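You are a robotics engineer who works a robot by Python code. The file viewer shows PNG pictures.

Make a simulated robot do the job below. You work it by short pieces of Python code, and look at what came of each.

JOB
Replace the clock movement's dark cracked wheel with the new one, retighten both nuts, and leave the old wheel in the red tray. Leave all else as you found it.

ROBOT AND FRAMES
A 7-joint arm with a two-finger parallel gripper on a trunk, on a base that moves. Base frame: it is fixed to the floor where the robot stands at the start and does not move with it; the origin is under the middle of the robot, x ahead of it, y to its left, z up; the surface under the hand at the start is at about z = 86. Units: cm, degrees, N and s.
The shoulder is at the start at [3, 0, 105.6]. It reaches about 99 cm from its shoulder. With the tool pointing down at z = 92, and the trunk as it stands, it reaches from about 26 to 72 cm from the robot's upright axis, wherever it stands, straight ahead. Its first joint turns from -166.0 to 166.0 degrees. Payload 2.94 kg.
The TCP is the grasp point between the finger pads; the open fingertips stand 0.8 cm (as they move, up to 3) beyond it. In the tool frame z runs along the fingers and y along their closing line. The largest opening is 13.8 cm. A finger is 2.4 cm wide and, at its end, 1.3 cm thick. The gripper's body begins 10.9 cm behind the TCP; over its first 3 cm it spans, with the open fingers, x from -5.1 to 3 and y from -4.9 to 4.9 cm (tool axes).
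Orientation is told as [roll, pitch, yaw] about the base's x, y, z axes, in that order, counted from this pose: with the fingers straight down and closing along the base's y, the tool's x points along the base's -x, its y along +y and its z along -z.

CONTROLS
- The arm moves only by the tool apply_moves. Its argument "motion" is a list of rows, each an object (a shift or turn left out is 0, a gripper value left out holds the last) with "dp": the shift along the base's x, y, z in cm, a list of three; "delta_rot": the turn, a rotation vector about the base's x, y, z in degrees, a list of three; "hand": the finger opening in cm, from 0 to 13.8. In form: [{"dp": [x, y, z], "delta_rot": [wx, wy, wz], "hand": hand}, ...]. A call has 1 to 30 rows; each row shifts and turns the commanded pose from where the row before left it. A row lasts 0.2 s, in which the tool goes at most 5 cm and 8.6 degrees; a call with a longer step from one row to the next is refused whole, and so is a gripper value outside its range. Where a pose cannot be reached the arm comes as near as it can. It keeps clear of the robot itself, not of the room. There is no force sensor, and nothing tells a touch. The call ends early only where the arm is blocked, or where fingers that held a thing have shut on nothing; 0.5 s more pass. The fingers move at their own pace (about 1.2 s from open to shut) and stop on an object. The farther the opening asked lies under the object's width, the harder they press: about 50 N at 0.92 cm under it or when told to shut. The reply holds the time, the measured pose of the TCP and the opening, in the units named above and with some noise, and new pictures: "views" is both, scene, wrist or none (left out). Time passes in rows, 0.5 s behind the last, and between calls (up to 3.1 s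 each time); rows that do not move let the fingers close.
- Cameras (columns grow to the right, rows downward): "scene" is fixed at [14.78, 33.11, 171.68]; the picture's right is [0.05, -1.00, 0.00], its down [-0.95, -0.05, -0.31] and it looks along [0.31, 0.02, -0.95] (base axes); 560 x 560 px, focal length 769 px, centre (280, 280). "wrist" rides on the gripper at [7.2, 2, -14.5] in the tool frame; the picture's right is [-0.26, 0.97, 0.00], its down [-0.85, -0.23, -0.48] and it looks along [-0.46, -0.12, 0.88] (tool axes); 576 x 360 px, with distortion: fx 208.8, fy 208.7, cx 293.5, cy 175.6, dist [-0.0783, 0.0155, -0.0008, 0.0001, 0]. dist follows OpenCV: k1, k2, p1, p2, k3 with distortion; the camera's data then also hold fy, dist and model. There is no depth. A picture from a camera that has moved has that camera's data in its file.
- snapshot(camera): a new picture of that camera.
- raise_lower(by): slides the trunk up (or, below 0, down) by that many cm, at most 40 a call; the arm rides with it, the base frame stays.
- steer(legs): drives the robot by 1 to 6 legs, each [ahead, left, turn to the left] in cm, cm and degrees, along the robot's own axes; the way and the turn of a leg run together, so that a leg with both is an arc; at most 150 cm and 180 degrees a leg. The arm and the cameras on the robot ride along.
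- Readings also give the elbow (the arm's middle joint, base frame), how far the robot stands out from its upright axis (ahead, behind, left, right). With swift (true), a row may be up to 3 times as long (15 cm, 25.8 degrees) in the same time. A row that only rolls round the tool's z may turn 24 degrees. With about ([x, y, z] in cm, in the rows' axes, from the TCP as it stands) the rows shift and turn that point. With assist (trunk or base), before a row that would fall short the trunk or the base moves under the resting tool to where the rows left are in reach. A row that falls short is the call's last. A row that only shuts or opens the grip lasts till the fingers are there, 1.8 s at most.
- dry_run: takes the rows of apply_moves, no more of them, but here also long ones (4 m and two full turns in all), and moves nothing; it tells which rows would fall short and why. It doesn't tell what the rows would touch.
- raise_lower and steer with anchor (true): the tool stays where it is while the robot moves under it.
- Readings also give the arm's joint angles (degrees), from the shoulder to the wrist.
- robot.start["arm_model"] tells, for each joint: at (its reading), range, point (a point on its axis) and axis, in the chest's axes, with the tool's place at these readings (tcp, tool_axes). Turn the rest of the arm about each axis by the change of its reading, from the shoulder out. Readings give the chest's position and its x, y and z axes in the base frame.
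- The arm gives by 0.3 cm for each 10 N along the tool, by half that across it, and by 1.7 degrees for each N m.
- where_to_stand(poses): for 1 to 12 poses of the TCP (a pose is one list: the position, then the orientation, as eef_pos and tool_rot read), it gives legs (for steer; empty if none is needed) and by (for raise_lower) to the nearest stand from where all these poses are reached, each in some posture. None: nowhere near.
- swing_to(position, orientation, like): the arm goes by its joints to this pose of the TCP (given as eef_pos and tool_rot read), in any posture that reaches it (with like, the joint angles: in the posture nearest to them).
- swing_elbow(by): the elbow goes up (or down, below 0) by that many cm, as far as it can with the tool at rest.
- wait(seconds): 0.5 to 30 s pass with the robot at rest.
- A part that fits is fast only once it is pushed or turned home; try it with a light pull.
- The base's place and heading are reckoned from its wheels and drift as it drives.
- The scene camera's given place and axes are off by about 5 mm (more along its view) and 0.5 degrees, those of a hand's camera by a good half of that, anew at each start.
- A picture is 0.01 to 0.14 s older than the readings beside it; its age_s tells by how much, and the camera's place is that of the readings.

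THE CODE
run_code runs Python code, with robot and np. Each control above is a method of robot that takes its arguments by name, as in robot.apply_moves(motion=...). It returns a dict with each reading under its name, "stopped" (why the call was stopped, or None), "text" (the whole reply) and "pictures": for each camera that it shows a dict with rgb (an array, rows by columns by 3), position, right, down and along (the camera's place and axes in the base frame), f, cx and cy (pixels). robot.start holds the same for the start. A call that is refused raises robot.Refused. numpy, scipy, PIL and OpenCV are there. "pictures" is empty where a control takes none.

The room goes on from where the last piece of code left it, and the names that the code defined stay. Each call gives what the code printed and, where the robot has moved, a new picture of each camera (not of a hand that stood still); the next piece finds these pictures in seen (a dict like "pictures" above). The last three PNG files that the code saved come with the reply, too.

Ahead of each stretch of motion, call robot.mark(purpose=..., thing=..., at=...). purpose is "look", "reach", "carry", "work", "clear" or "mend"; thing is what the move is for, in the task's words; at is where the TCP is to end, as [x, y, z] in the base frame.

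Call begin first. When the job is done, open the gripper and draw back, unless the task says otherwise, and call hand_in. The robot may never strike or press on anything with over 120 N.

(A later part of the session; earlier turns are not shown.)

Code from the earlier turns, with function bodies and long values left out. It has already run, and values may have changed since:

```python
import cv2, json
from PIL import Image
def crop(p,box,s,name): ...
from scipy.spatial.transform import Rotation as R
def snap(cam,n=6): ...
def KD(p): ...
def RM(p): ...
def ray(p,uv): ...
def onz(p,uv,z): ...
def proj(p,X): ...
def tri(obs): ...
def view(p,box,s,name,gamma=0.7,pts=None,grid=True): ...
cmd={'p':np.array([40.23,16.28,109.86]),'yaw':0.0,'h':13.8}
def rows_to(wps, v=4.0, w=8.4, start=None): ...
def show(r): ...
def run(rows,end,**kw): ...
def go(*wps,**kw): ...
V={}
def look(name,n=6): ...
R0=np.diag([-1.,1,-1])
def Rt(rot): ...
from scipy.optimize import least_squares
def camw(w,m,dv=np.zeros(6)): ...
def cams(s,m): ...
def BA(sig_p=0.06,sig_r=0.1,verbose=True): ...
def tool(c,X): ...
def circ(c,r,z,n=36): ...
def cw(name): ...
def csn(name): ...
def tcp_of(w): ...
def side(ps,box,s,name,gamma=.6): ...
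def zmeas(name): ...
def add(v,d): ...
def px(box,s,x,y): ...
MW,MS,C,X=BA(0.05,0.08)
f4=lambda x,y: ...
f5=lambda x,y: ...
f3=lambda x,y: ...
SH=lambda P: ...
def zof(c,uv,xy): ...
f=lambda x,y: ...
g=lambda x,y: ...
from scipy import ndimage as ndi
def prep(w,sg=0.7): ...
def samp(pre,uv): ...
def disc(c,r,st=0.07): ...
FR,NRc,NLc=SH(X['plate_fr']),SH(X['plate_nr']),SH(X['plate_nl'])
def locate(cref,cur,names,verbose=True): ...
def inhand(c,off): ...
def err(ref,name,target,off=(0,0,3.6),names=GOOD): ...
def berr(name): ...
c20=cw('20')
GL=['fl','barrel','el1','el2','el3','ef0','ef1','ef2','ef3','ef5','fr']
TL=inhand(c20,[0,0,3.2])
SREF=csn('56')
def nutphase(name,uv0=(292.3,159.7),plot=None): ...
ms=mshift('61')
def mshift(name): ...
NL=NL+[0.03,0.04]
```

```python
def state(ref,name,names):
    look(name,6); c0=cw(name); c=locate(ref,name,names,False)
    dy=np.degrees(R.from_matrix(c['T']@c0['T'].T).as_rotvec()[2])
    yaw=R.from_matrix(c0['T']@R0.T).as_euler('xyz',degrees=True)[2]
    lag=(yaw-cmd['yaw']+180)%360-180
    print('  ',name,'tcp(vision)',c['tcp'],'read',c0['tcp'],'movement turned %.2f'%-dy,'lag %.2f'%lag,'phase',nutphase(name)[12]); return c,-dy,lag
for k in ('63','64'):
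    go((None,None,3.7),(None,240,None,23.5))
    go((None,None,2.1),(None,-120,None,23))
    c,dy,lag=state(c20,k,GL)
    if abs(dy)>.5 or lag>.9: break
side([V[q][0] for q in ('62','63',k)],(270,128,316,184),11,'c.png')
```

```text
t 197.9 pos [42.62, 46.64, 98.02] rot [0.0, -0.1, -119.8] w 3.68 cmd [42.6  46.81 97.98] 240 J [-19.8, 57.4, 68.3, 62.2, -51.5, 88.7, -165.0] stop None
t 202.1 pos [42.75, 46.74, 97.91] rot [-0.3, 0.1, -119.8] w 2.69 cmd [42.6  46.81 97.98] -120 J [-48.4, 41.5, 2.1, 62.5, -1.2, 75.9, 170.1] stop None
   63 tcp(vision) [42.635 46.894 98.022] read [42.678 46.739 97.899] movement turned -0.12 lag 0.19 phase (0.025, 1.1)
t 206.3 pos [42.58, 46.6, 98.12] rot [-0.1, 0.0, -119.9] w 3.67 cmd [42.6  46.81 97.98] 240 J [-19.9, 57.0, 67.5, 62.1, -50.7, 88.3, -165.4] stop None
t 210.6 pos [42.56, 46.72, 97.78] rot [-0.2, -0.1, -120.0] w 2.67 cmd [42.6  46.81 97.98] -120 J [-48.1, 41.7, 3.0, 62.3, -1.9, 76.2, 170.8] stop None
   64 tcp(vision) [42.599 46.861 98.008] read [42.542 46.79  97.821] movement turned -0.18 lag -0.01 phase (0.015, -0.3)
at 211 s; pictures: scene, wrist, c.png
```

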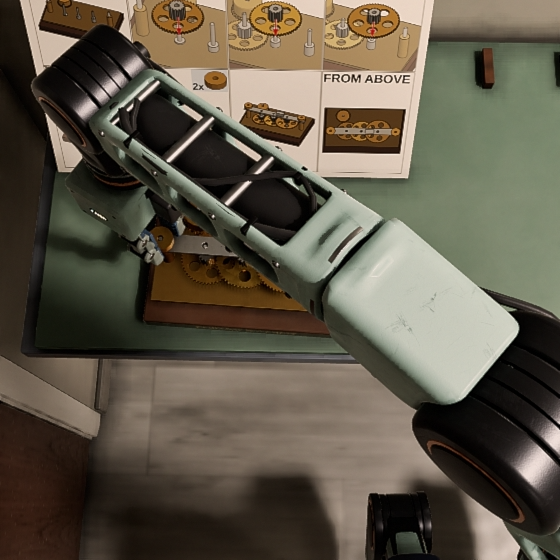

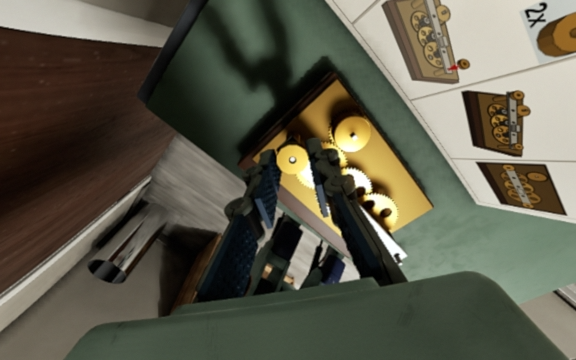

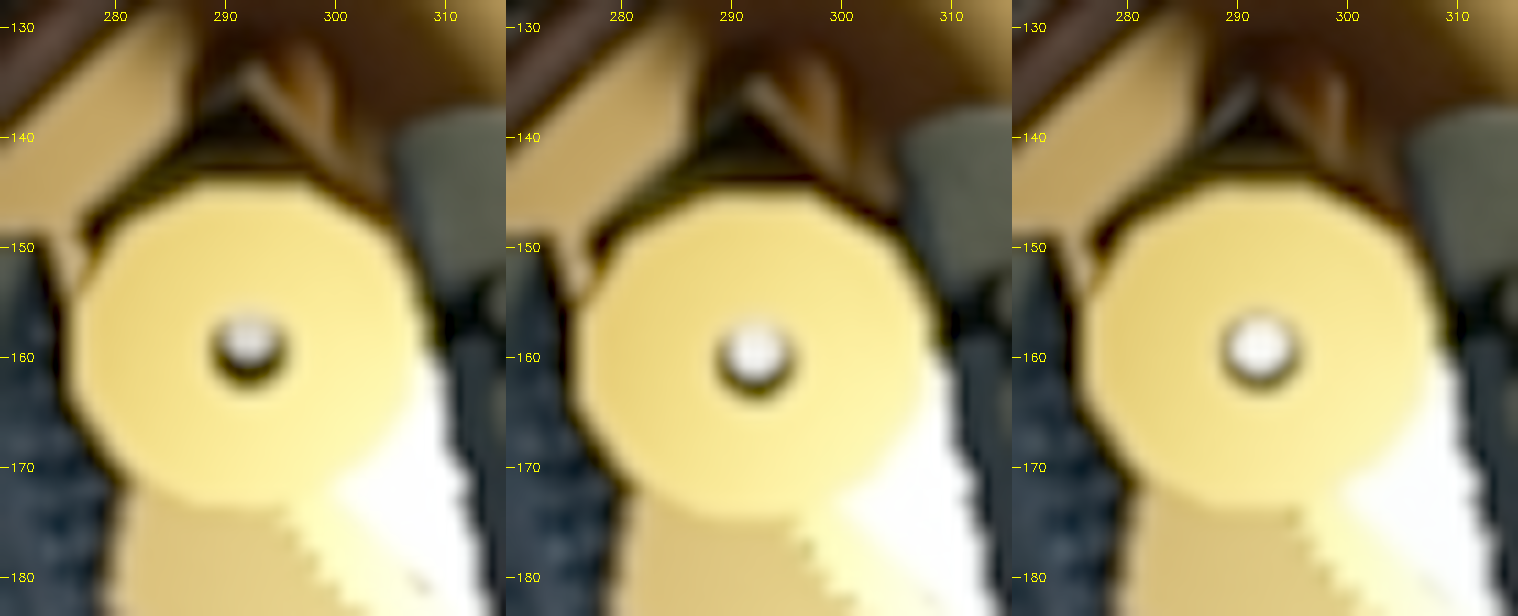

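```python
def lagof(r): return (r['tool_rot'][2]-cmd['yaw']+180)%360-180
go((None,None,3.7),(None,240,None,23.5))
r=go((None,None,2.25),(None,-30,None,23)); print('lag',lagof(r))
for y in (-60,-90,-120):
    if lagof(r)>.55: break
    r=go((None,y,None,15)); print('lag',lagof(r))
z=zmeas('65'); print(nutphase('65'))
if cmd['yaw']==-120: state(c20,'65',GL)
side([V[q][0] for q in ('17','64','65')],(270,128,316,184),11,'c.png')
view(csn('65'),(135,185,365,345),6,'b.png',pts=[SH(X[k]) for k in('studL','studR','a1','a2','a3','plate_nl','plate_nr','barrel')])
```

```text
t 214.7 pos [42.65, 46.69, 98.12] rot [0.0, -0.2, -119.6] w 3.71 cmd [42.6  46.81 97.98] 240 J [-20.2, 57.6, 68.3, 61.5, -51.7, 89.1, -165.4] stop None
t 218.0 pos [42.61, 46.82, 97.99] rot [0.1, -0.2, -30.2] w 2.69 cmd [42.6  46.81 97.98] -30 J [-38.9, 42.8, 20.6, 62.3, -14.4, 77.0, 87.8] stop None
lag -0.19999999999998863
t 218.7 pos [42.61, 46.8, 97.98] rot [0.2, 0.3, -60.1] w 2.69 cmd [42.6  46.81 97.98] -60 J [-42.0, 42.0, 14.3, 62.5, -9.6, 76.3, 115.0] stop None
lag -0.09999999999999432
t 219.4 pos [42.61, 46.79, 97.97] rot [0.1, 0.2, -89.9] w 2.69 cmd [42.6  46.81 97.98] -90 J [-45.4, 41.6, 7.8, 62.5, -5.1, 76.0, 142.5] stop None
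lag 0.09999999999999432
t 220.1 pos [42.6, 46.8, 97.97] rot [-0.3, 0.1, -119.9] w 2.69 cmd [42.6  46.81 97.98] -120 J [-48.8, 41.6, 1.4, 62.1, -0.7, 76.2, 169.9] stop None
lag 0.09999999999999432
  tcp [42.587 46.857 97.9  ]
{10: (0.003, 6.8), 12: (0.016, 1.1), 14: (0.015, 3.5), 16: (0.006, 6.5)}
   65 tcp(vision) [42.651 46.923 97.975] read [42.587 46.857 97.9  ] movement turned -0.21 lag 0.14 phase (0.016, 1.0)
at 220 s; pictures: scene, wrist, c.png, b.png
```

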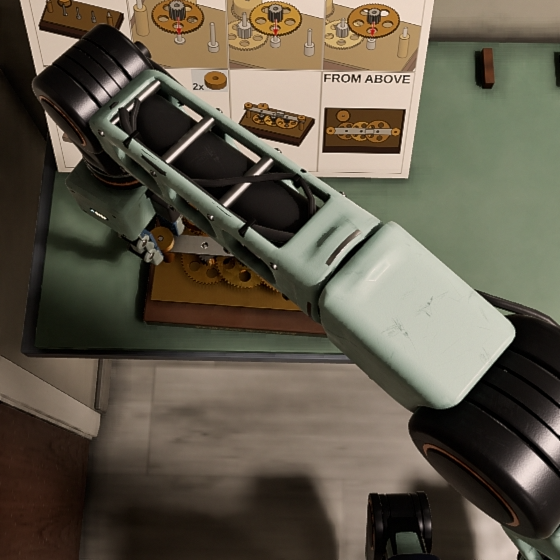

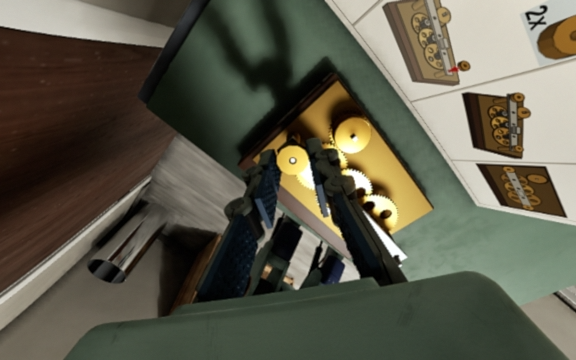

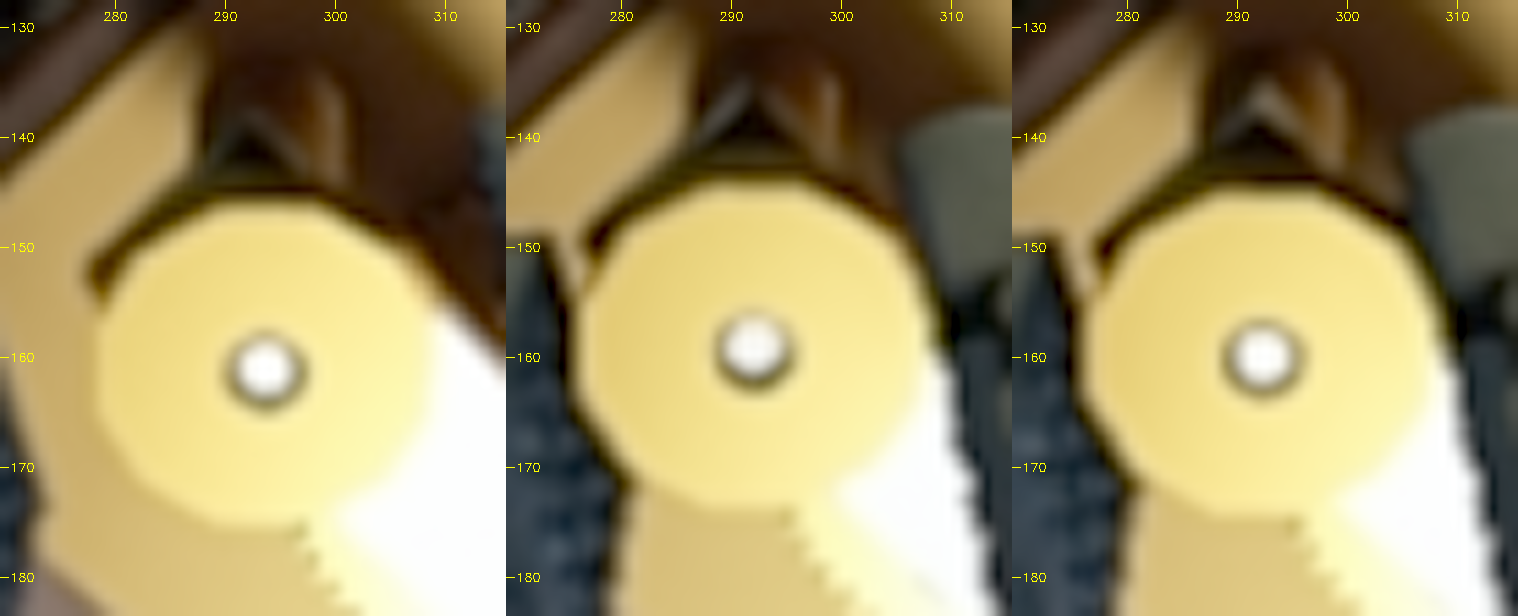

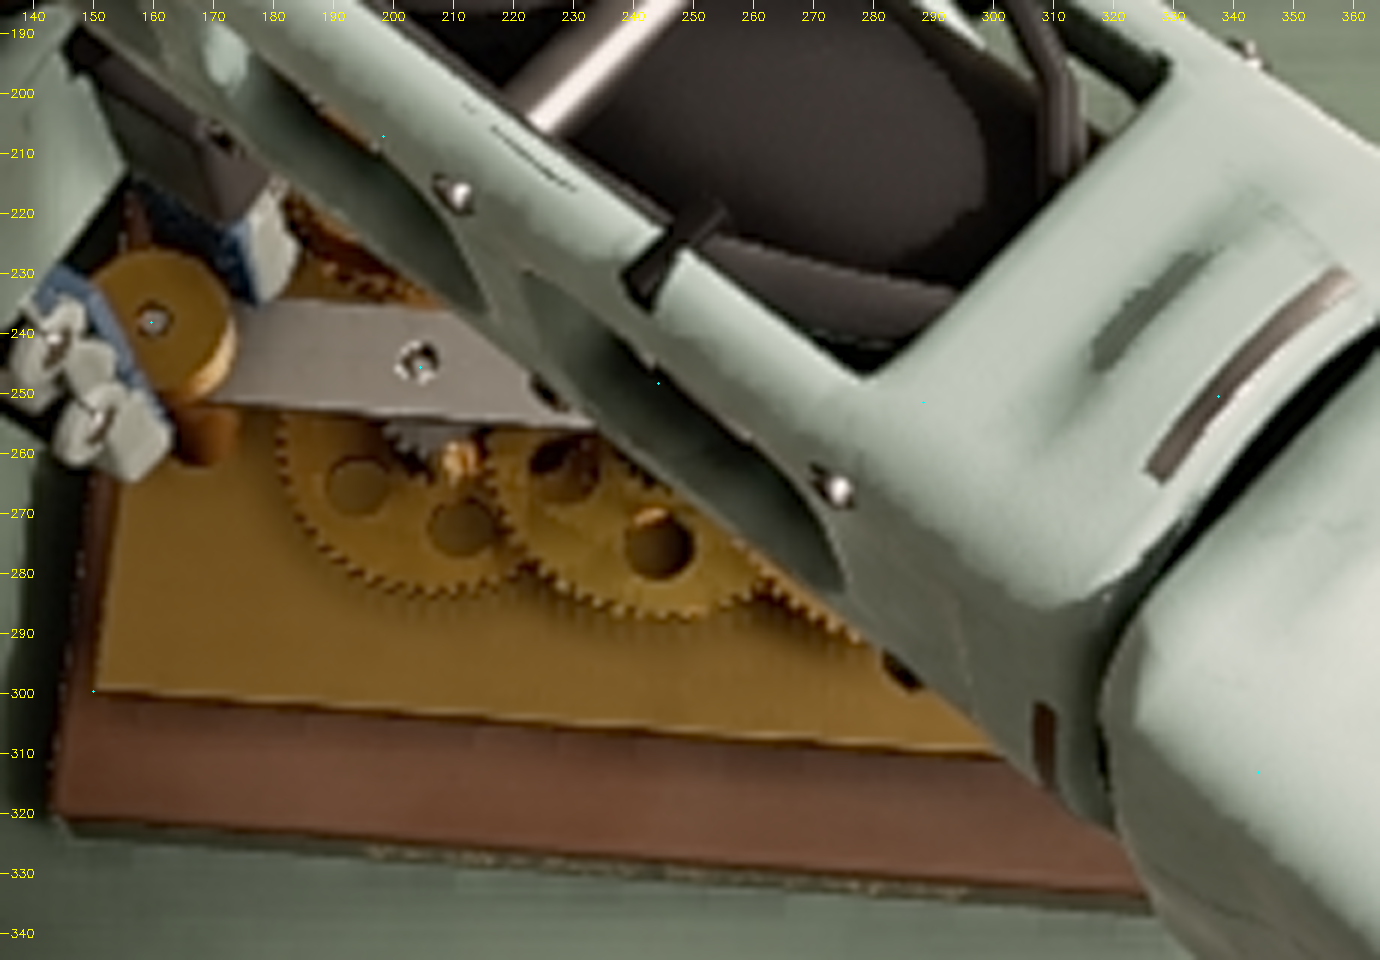

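```python
go((None,None,3.7),(None,120,None,23.5))
r=go((None,None,2.2),(None,98,None,11)); print('lag',lagof(r)); look('t0',4); i=0
while lagof(r)<.55 and cmd['yaw']>-100:
    i+=1; r=go((None,cmd['yaw']-22,None,11)); look('t%d'%i,4); print('lag',lagof(r),nutphase('t%d'%i)[12])
ks=['t%d'%j for j in range(max(0,i-3),i+1)]
side([V[q][0] for q in ks],(270,128,316,184),8,'c.png')
view(csn(ks[-1]),(135,185,365,345),6,'b.png',pts=[SH(X[k]) for k in('studL','studR','a1','a2','a3','plate_nl','plate_nr','barrel')])
```

```text
t 223.2 pos [42.67, 46.63, 97.97] rot [0.1, 0.0, 120.4] w 3.7 cmd [42.6  46.81 97.98] 120 J [-25.9, 49.4, 48.8, 62.3, -35.2, 82.0, -52.2] stop None
t 224.8 pos [42.65, 46.64, 97.99] rot [0.2, 0.1, 98.1] w 2.69 cmd [42.6  46.81 97.98] 98 J [-27.7, 48.0, 44.2, 62.2, -31.5, 80.9, -31.7] stop None
lag 0.09999999999999432
t 225.6 pos [42.59, 46.67, 98.17] rot [0.3, 0.2, 76.5] w 2.69 cmd [42.6  46.81 97.98] 76 J [-28.9, 47.4, 41.5, 61.8, -29.3, 80.7, -11.3] stop None
lag 0.5 (0.019, 8.6)
t 226.3 pos [42.6, 46.74, 98.06] rot [0.4, 0.1, 54.3] w 2.59 cmd [42.6  46.81 97.98] 54 J [-31.0, 46.2, 36.9, 61.8, -25.7, 79.6, 9.1] stop None
lag 0.30000000000001137 (0.01, -12.4)
t 227.0 pos [42.59, 46.76, 98.07] rot [0.0, 0.2, 32.1] w 2.65 cmd [42.6  46.81 97.98] 32 J [-33.3, 45.1, 32.0, 61.7, -22.4, 78.9, 29.6] stop None
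lag 0.09999999999999432 (0.048, -6.0)
t 227.7 pos [42.65, 46.78, 98.09] rot [0.0, 0.2, 10.2] w 2.65 cmd [42.6  46.81 97.98] 10 J [-35.5, 44.2, 27.3, 61.6, -18.9, 78.3, 49.6] stop None
lag 0.19999999999998863 (0.005, 8.4)
t 228.4 pos [42.62, 46.76, 98.11] rot [0.0, 0.1, -11.8] w 2.65 cmd [42.6  46.81 97.98] -12 J [-37.1, 43.5, 24.1, 61.7, -16.6, 77.9, 70.5] stop None
lag 0.19999999999998863 (0.023, 13.9)
t 229.1 pos [42.86, 46.72, 98.14] rot [0.2, 0.0, -34.0] w 2.64 cmd [42.6  46.81 97.98] -34 J [-39.3, 42.6, 19.4, 62.3, -13.2, 76.9, 90.8] stop None
lag 0.0 (0.021, -1.0)
t 229.8 pos [42.7, 46.77, 98.18] rot [0.2, 0.0, -55.9] w 2.69 cmd [42.6  46.81 97.98] -56 J [-42.0, 42.1, 14.5, 62.2, -10.1, 76.8, 111.0] stop None
lag 0.09999999999999432 (0.045, -10.9)
t 230.9 pos [42.65, 46.78, 98.16] rot [0.0, 0.0, -77.7] w 2.69 cmd [42.6  46.81 97.98] -78 J [-44.4, 41.9, 9.8, 62.0, -6.7, 76.7, 131.0] stop None
lag 0.30000000000001137 (0.006, -3.9)
t 231.7 pos [42.58, 46.64, 98.04] rot [-0.1, -0.1, -99.3] w 2.66 cmd [42.6  46.81 97.98] -100 J [-45.6, 41.7, 7.5, 62.4, -5.0, 76.3, 151.8] stop None
lag 0.6999999999999886 (0.034, -12.9)
at 232 s; pictures: scene, wrist, c.png, b.png
```

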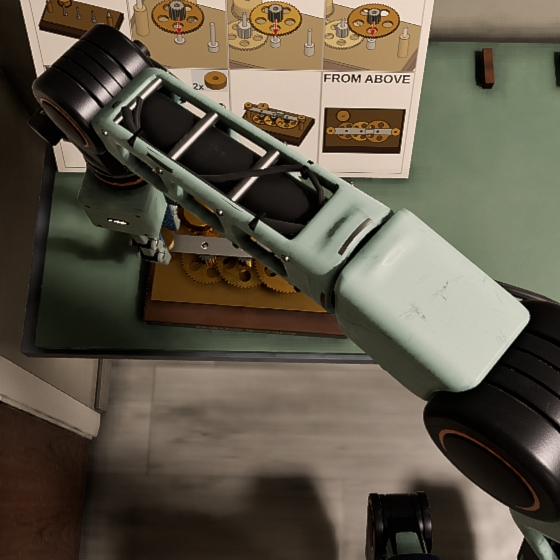

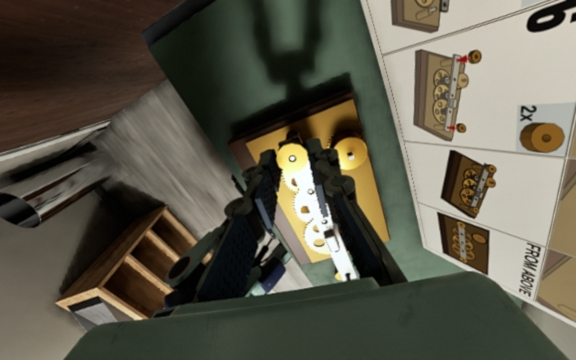

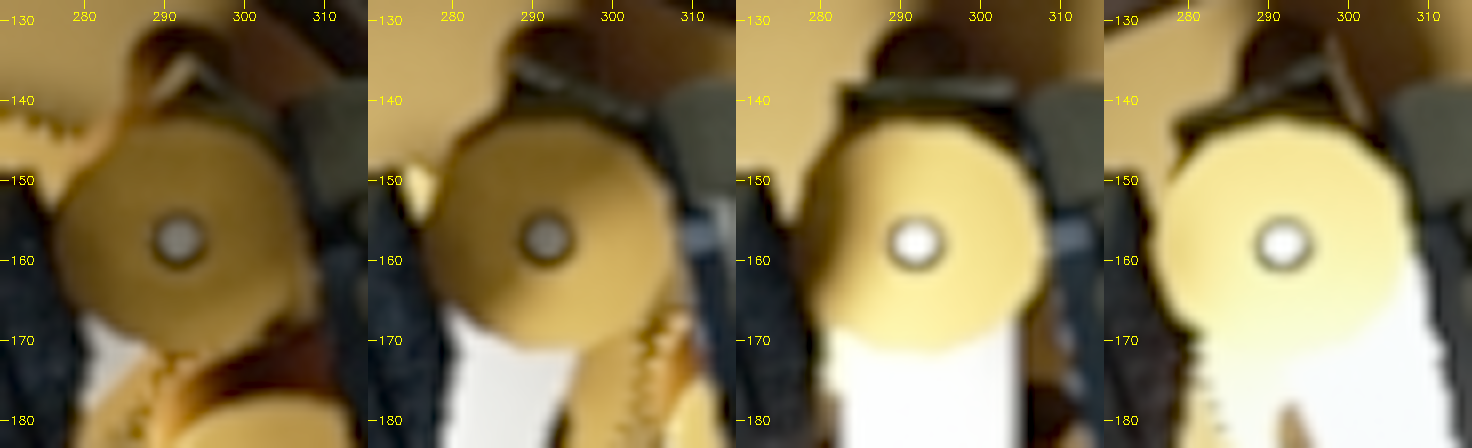

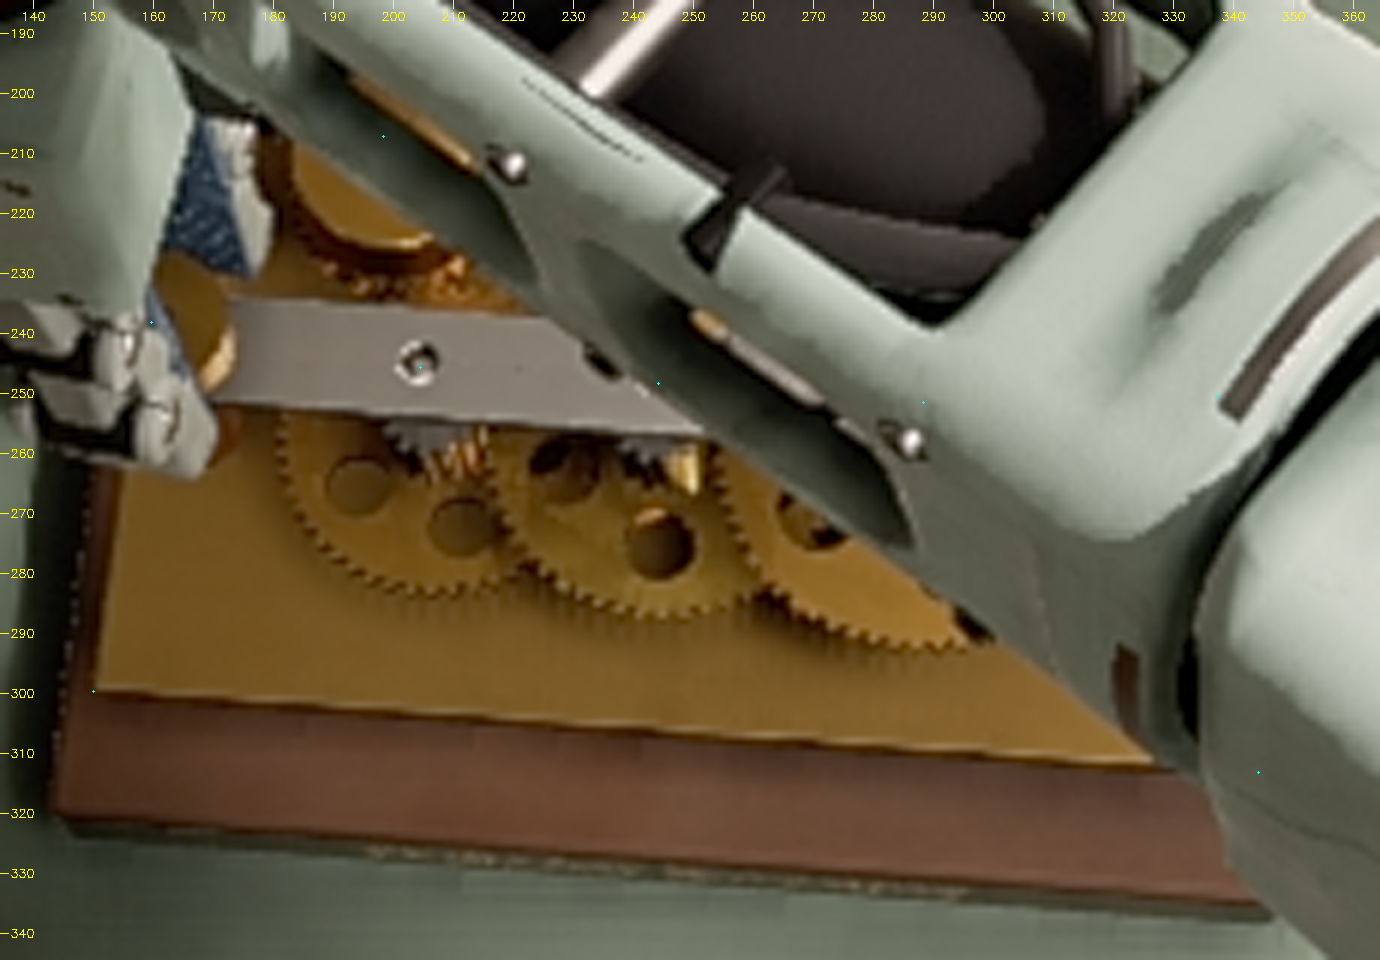

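```python
def rect(name,ctr=None,z=96.01,half=1.7,n=300,gamma=.7):
    c=cw(name)
    if ctr is None:
        im=c['f32']; bl=ndi.gaussian_filter(im[...,2]/(im[...,0]+10),1.5)[152:167,286:299]; v,u=np.unravel_index(bl.argmax(),bl.shape)
        wgt=np.clip(bl-(bl.max()+np.median(bl))/2,0,None); v,u=ndi.center_of_mass(wgt); ctr=onz(c,(286+u,152+v),z)
    g=np.linspace(half,-half,n); xx,yy=np.meshgrid(g,g,indexing='ij')
    uv=proj(c,np.c_[ctr[0]+xx.ravel(),ctr[1]+yy.ravel(),np.full(n*n,z)]).reshape(n,n,2).astype(np.float32)
    im=cv2.remap(c['f32'],uv[...,0],uv[...,1],cv2.INTER_CUBIC); im=im/np.percentile(im[100:200,60:240,0],70)*.75
    im=np.ascontiguousarray((255*np.clip(im,0,1)).astype(np.uint8))
    for a in np.radians(np.arange(0,360,30)):
        p=lambda r:(int(n/2-r*np.sin(a)*n/2/half),int(n/2-r*np.cos(a)*n/2/half)); cv2.line(im,p(1.5),p(1.65),(0,255,255),1)
    cv2.putText(im,name,(4,16),0,.55,(255,255,255),1); return im
ks=['17','65']+['t%d'%j for j in range(10)]
ims=[rect(k) for k in ks]
Image.fromarray(np.vstack([np.hstack(ims[i:i+4]) for i in (0,4,8)])).save('a.png')
```

```text
at 232 s; pictures: a.png
```

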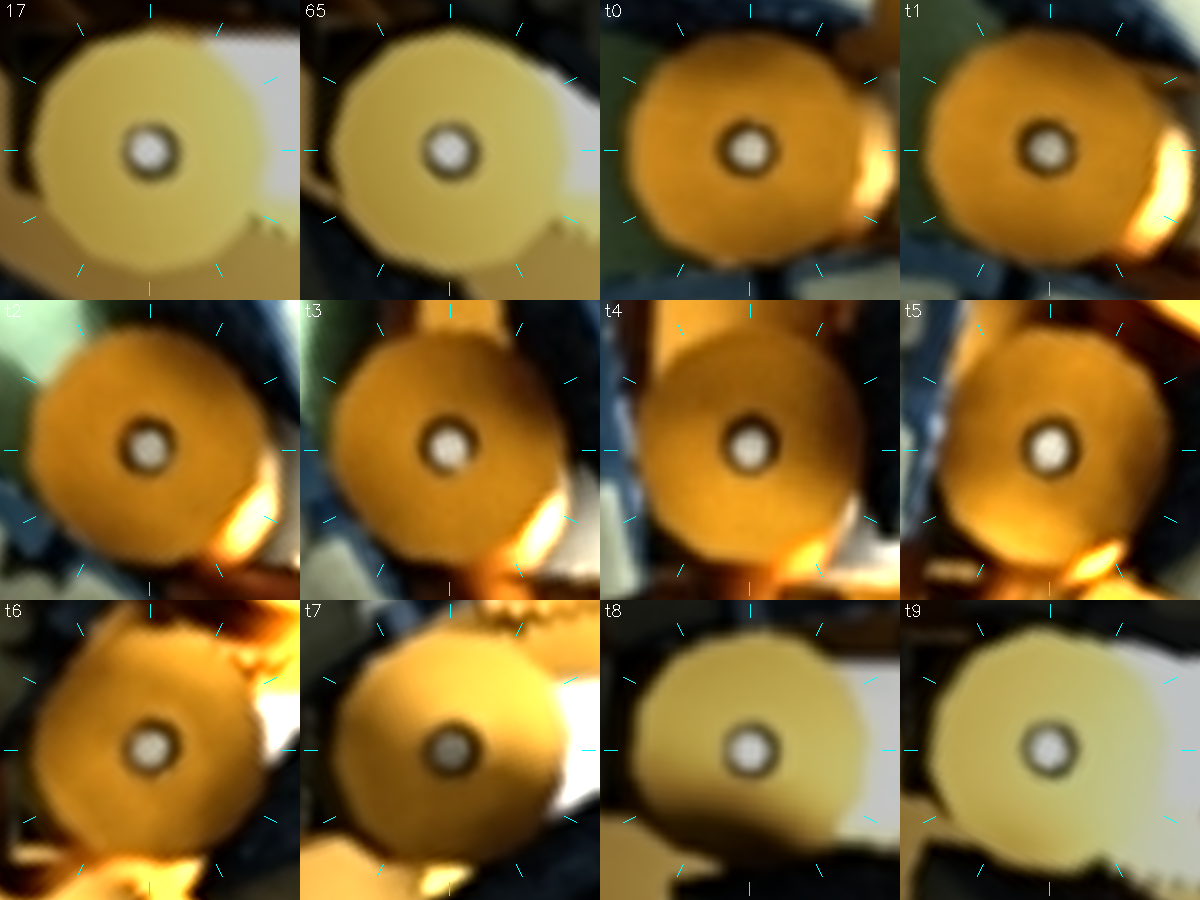

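```python
r=go((None,None,1.6),(None,-112,None,6)); print('lag',lagof(r)); look('u0',6)
view(csn('u0'),(135,185,365,345),6,'b.png',pts=[SH(X[k]) for k in('studL','studR','a1','a2','a3','plate_nl','plate_nr','barrel')]+[NLc+(NRc-NLc)*t for t in np.arange(0,1,.1)])
Image.fromarray(np.hstack([rect(k,n=450) for k in ('17','t9','u0')])).save('a.png')
```

```text
t 232.9 pos [42.56, 46.67, 98.04] rot [-0.3, -0.3, -111.2] w 2.66 cmd [42.6  46.81 97.98] -112 J [-47.0, 41.9, 4.9, 61.9, -3.2, 76.7, 162.6] stop None
lag 0.8000000000000114
at 233 s; pictures: scene, wrist, b.png, a.png
```

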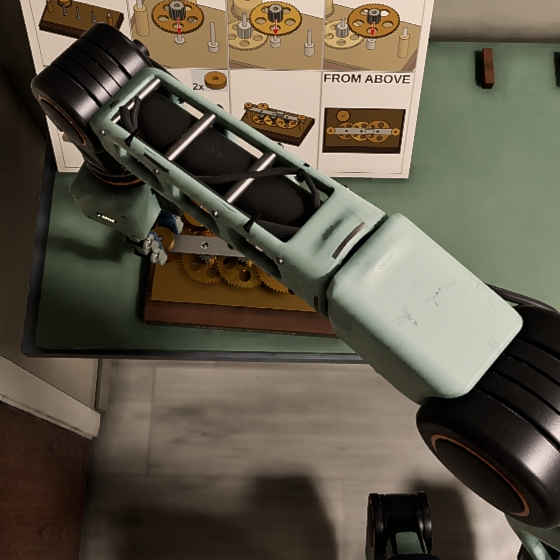

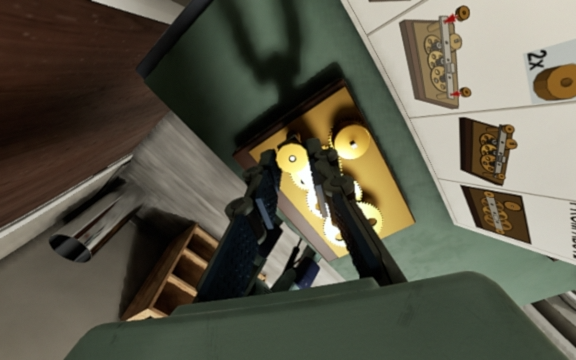

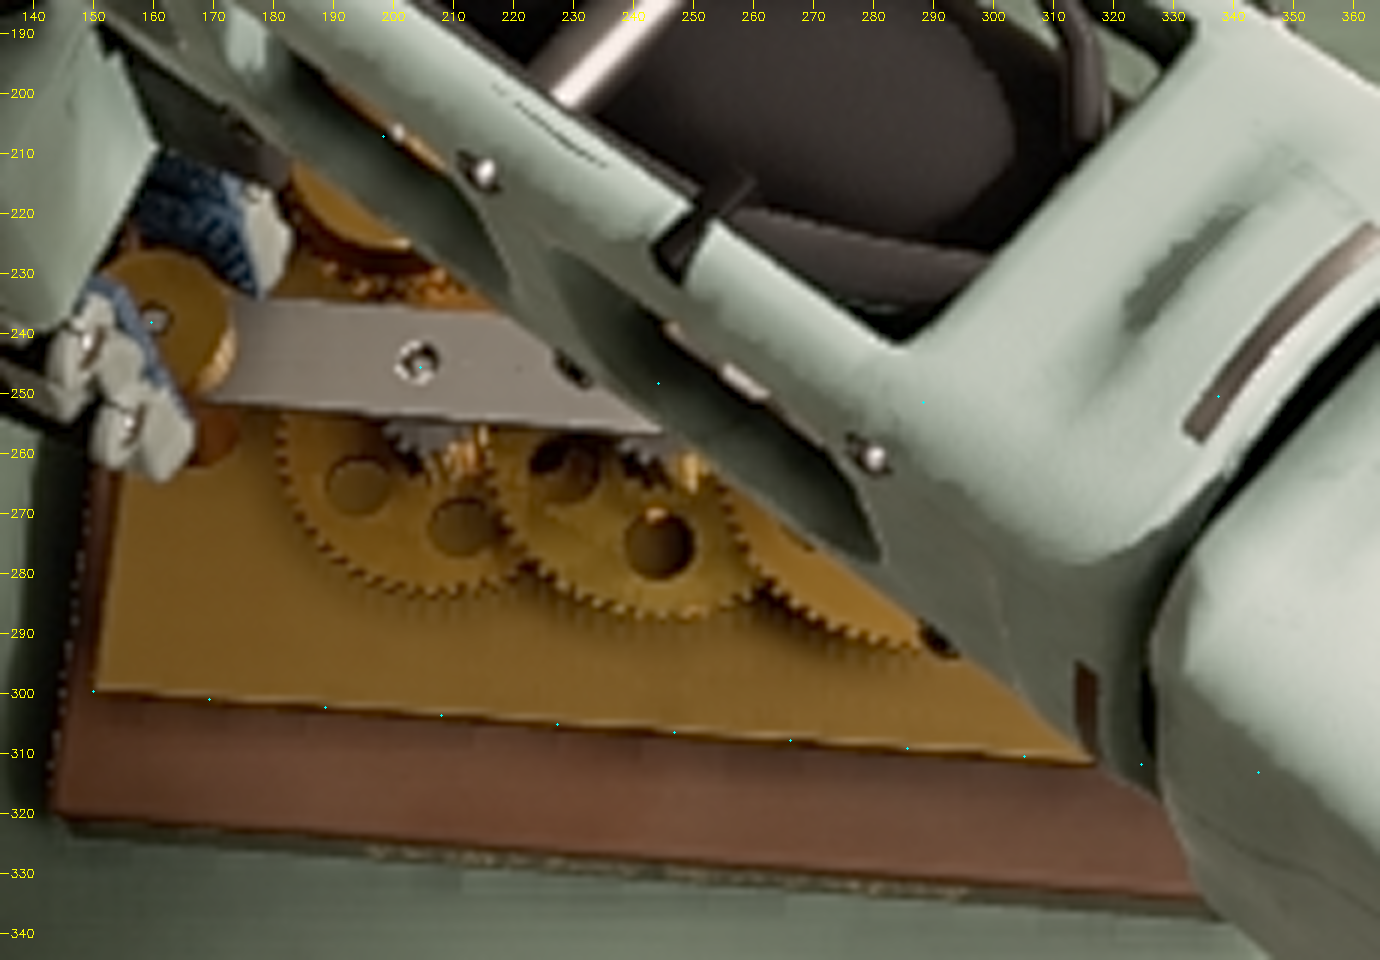

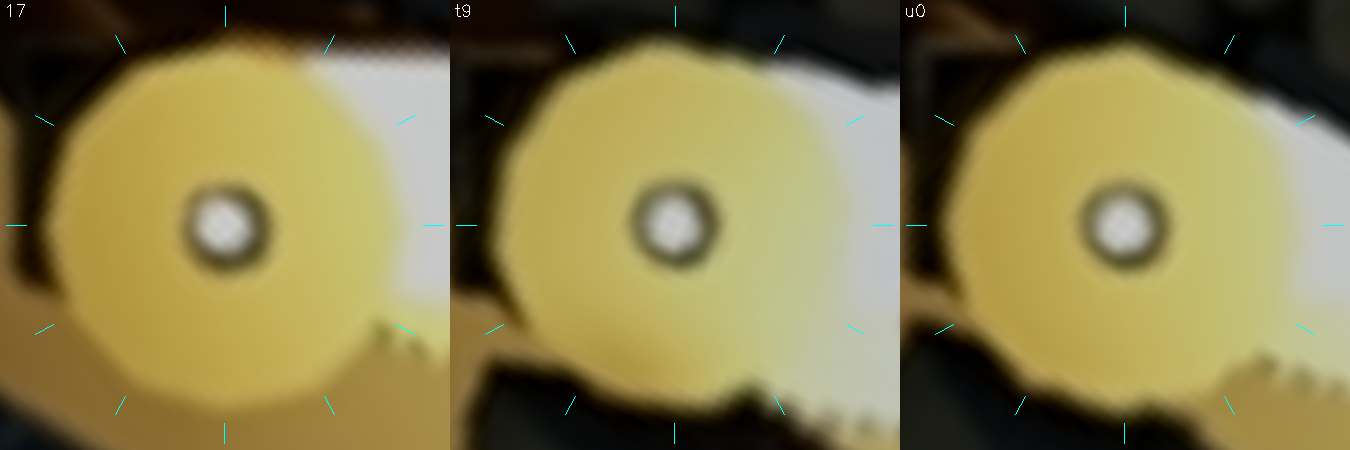

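```python
r=go((None,-122,None,5)); print('lag',lagof(r)); look('u1',6)
state(c20,'u1',GL)
Image.fromarray(np.hstack([rect(k,n=450) for k in ('17','u0','u1')])).save('a.png')
```

```text
t 233.8 pos [42.51, 46.8, 98.04] rot [0.0, 0.0, -121.4] w 2.68 cmd [42.6  46.81 97.98] -122 J [-48.3, 41.6, 2.7, 62.3, -1.8, 76.2, 172.1] stop None
lag 0.5999999999999943
   u1 tcp(vision) [42.607 46.883 98.029] read [42.562 46.845 98.013] movement turned -0.10 lag 0.66 phase (0.007, 2.5)
at 234 s; pictures: scene, wrist, a.png
```

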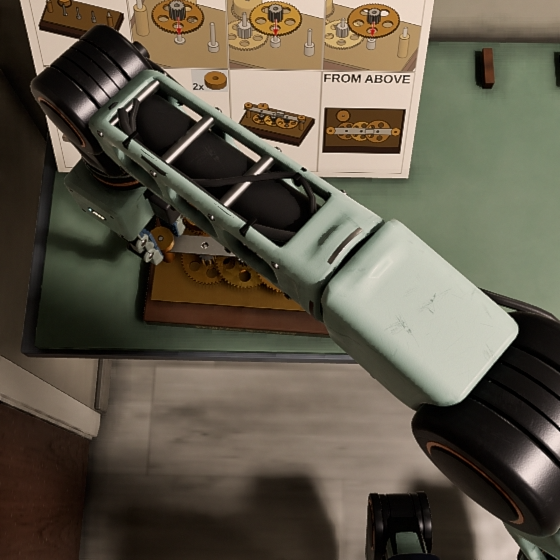

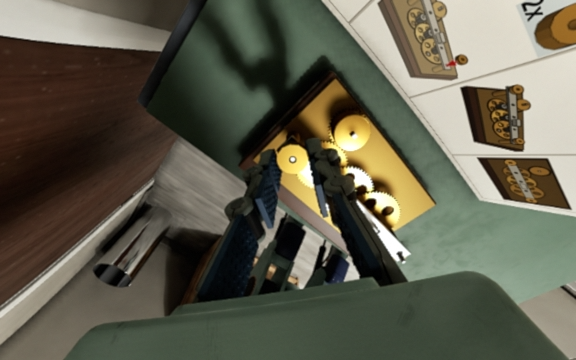

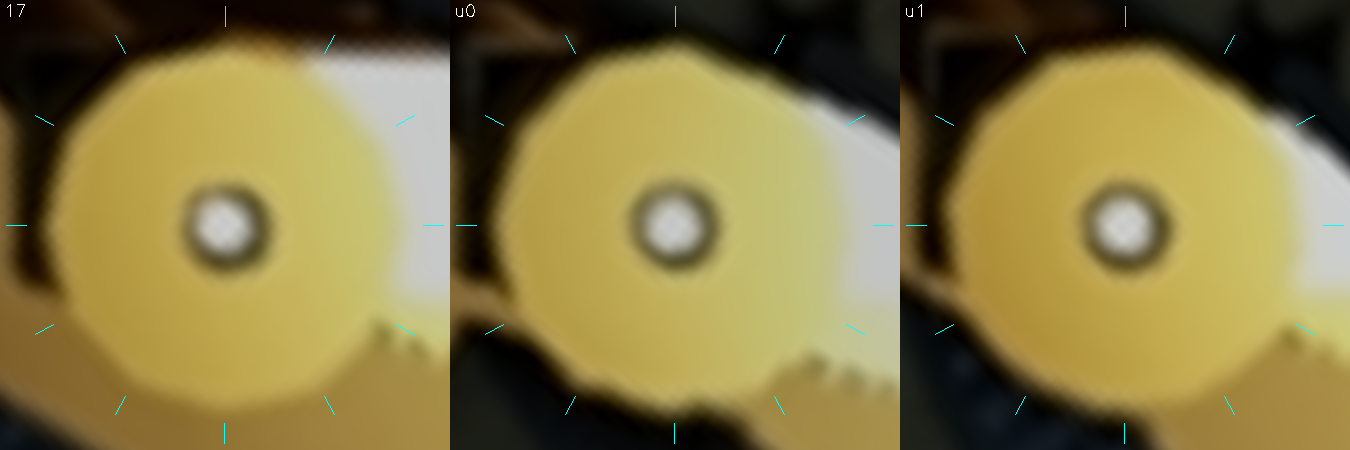

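```python
def facet(name,z=96.01,uv0=None,ret=False):
    c=cw(name); im=c['f32']
    bl=ndi.gaussian_filter(im[...,2]/(im[...,0]+10),1.5)[152:167,286:299]; wgt=np.clip(bl-(bl.max()+np.median(bl))/2,0,None); v,u=ndi.center_of_mass(wgt)
    ctr=onz(c,uv0 or (286+u,152+v),z)
    f=np.sqrt(np.clip(im[...,0],0,None))*0+ (im[...,0]-im[...,2])
    a=np.radians(np.arange(0,360,1.5)); rr=np.arange(1.1,1.6,.005); rs=[]
    for t in a:
        uv=proj(c,ctr+rr[:,None]*np.array([np.cos(t),np.sin(t),0]))
        vv=np.stack([ndi.map_coordinates(im[...,k],[uv[:,1],uv[:,0]],order=3) for k in range(3)],1)
        g=np.linalg.norm(np.gradient(ndi.gaussian_filter1d(vv,5,axis=0),axis=0),axis=1); g=np.clip(g-.6*g.max(),0,None); rs.append((g*rr).sum()/g.sum())
    rs=np.array(rs); hp=ndi.gaussian_filter1d(rs,1.5,mode='wrap')-ndi.uniform_filter1d(rs,20,mode='wrap')
    return np.degrees(a),hp
import matplotlib; matplotlib.use('Agg')
```

```text
Traceback (most recent call last):
  File "code63", line 14, in <module>
    import matplotlib; matplotlib.use('Agg')
    ^^^^^^^^^^^^^^^^^
ModuleNotFoundError: No module named 'matplotlib'
at 234 s; pictures: none, as the robot has not moved
```

```python
def plotf(ks,name):
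    H=120; im=np.full((H*len(ks)+20,1480,3),255,np.uint8)
    for d in range(0,361,30): cv2.line(im,(20+4*d,0),(20+4*d,H*len(ks)),(190,190,190),1); cv2.putText(im,str(d),(10+4*d,H*len(ks)+14),0,.4,(0,0,0),1)
    for i,k in enumerate(ks):
        a,hp=facet(k); pts=np.c_[20+4*a,H*(i+.5)-np.clip(hp,-.04,.04)*1400].astype(np.int32); cv2.polylines(im,[pts],False,(200,0,0),1); cv2.putText(im,k,(2,H*i+20),0,.6,(0,0,200),1)
        rel=(a-V[k][0]['cmd']['yaw']+15+180)%360-180; m=(np.abs(rel)<40)|(np.abs(rel)>135); m&=np.abs(hp)<.04
        zc=(hp[m]*np.exp(1j*np.radians(12*a[m]))).mean(); print(k,'yaw',V[k][0]['cmd']['yaw'],'phase %.1f amp %.3f'%(np.degrees(np.angle(zc))/12,2*abs(zc)))
    Image.fromarray(im).save(name)
plotf(['17','18','64','65','t8','t9','u0','u1'],'a.png')
plotf(['t%d'%i for i in range(8)],'b.png')
plotf(['3','6'],'c.png')
```

```text
17 yaw -120 phase -2.7 amp 0.011
18 yaw 240 phase -0.2 amp 0.013
64 yaw -120 phase -0.7 amp 0.014
65 yaw -120 phase -1.7 amp 0.017
t8 yaw -78 phase 8.9 amp 0.017
t9 yaw -100 phase 8.0 amp 0.015
u0 yaw -112 phase -6.4 amp 0.008
u1 yaw -122 phase -5.9 amp 0.015
t0 yaw 98 phase -12.5 amp 0.009
t1 yaw 76 phase 8.7 amp 0.017
t2 yaw 54 phase 9.6 amp 0.013
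t3 yaw 32 phase 8.3 amp 0.009
t4 yaw 10 phase 12.7 amp 0.009
t5 yaw -12 phase 8.5 amp 0.009
t6 yaw -34 phase 4.0 amp 0.001
t7 yaw -56 phase 6.4 amp 0.014
3 yaw -125 phase -2.2 amp 0.011
6 yaw 235 phase -1.0 amp 0.012
at 234 s; pictures: a.png, b.png, c.png
```

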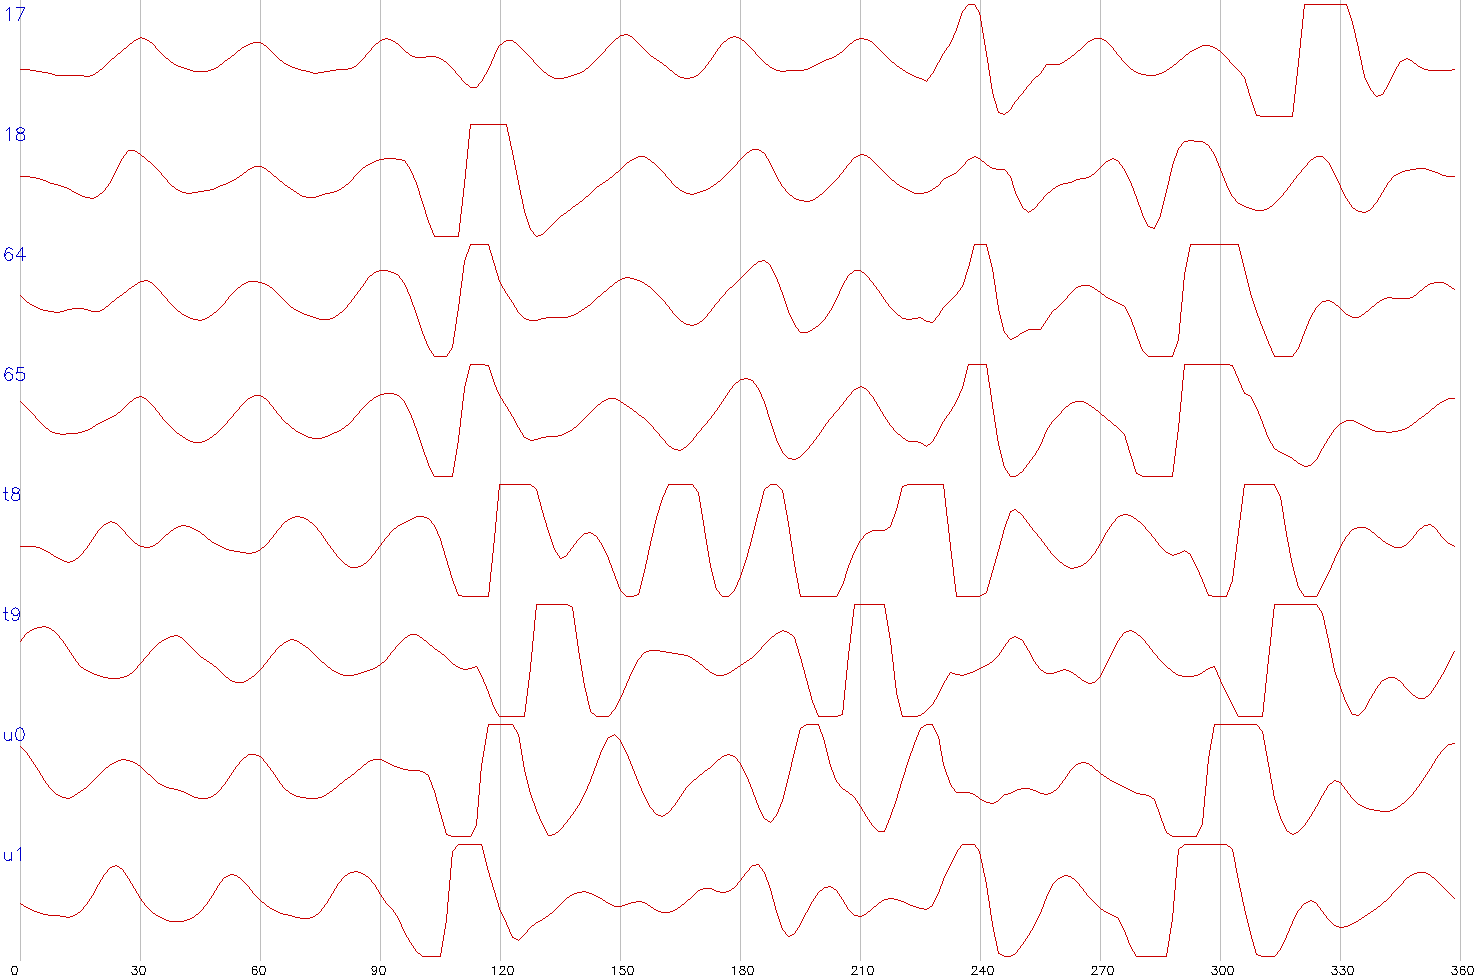

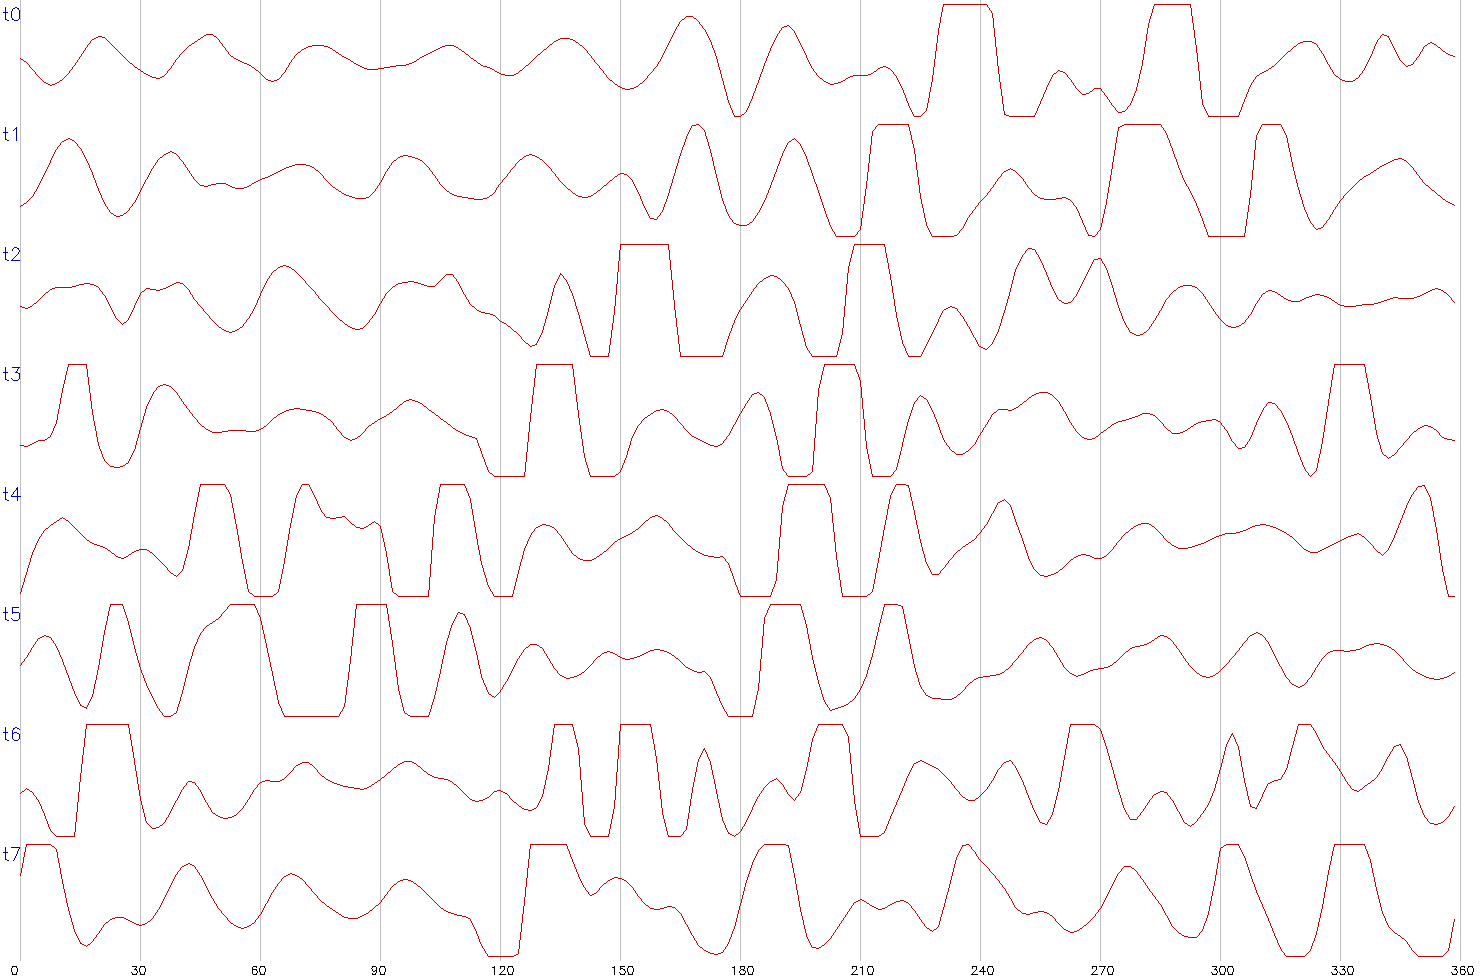

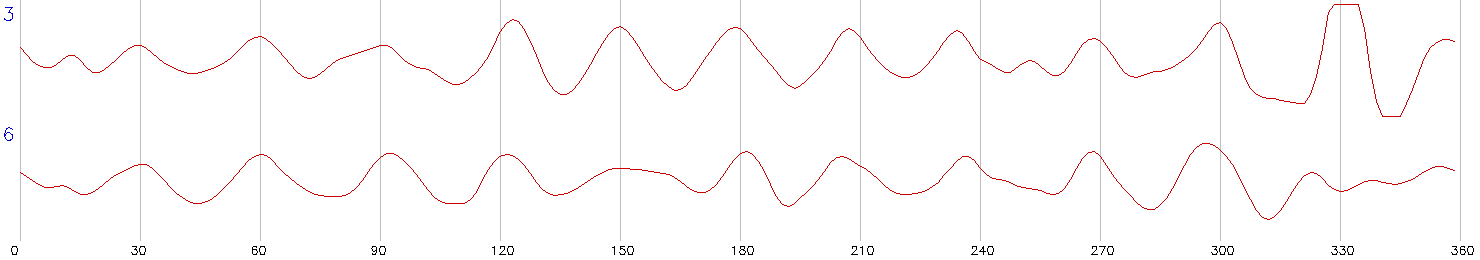

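```python
robot.mark(purpose='clear',thing='left nut',at=[*NL,101])
go((None,None,4.0),([*NL,101],-106,None,1.5))
Q1=np.array([40.0,19.65])
robot.mark(purpose='reach',thing='right nut',at=[*Q1,90.62])
go(([40.4,22,100.8],-5,None),([*Q1,93],28.5,None,2.1),([*Q1,90.75],45,None,0.8))
z=zmeas('66');c=cw('66')
side([V[k][0] for k in ('57','66')],(255,120,330,200),9,'a.png')
view(csn('66'),(135,185,365,345),6,'b.png',pts=[SH(X[k]) for k in('studL','studR','a1','a2','a3','plate_nl','plate_nr','barrel')])
```

```text
t 235.5 pos [42.61, 46.58, 101.19] rot [0.1, 0.0, -106.0] w 4.02 cmd [ 42.6   46.81 101.  ] -106 J [-46.8, 40.7, 5.4, 58.9, -3.6, 80.4, 157.5] stop None
t 240.0 pos [39.97, 19.41, 90.79] rot [0.1, 0.0, 45.1] w 4.02 cmd [40.   19.65 90.75] 45 J [-7.1, 18.2, 23.7, 115.7, -9.6, 48.0, -9.0] stop None
  tcp [40.005 19.373 90.7  ]
at 240 s; pictures: scene, wrist, a.png, b.png
```

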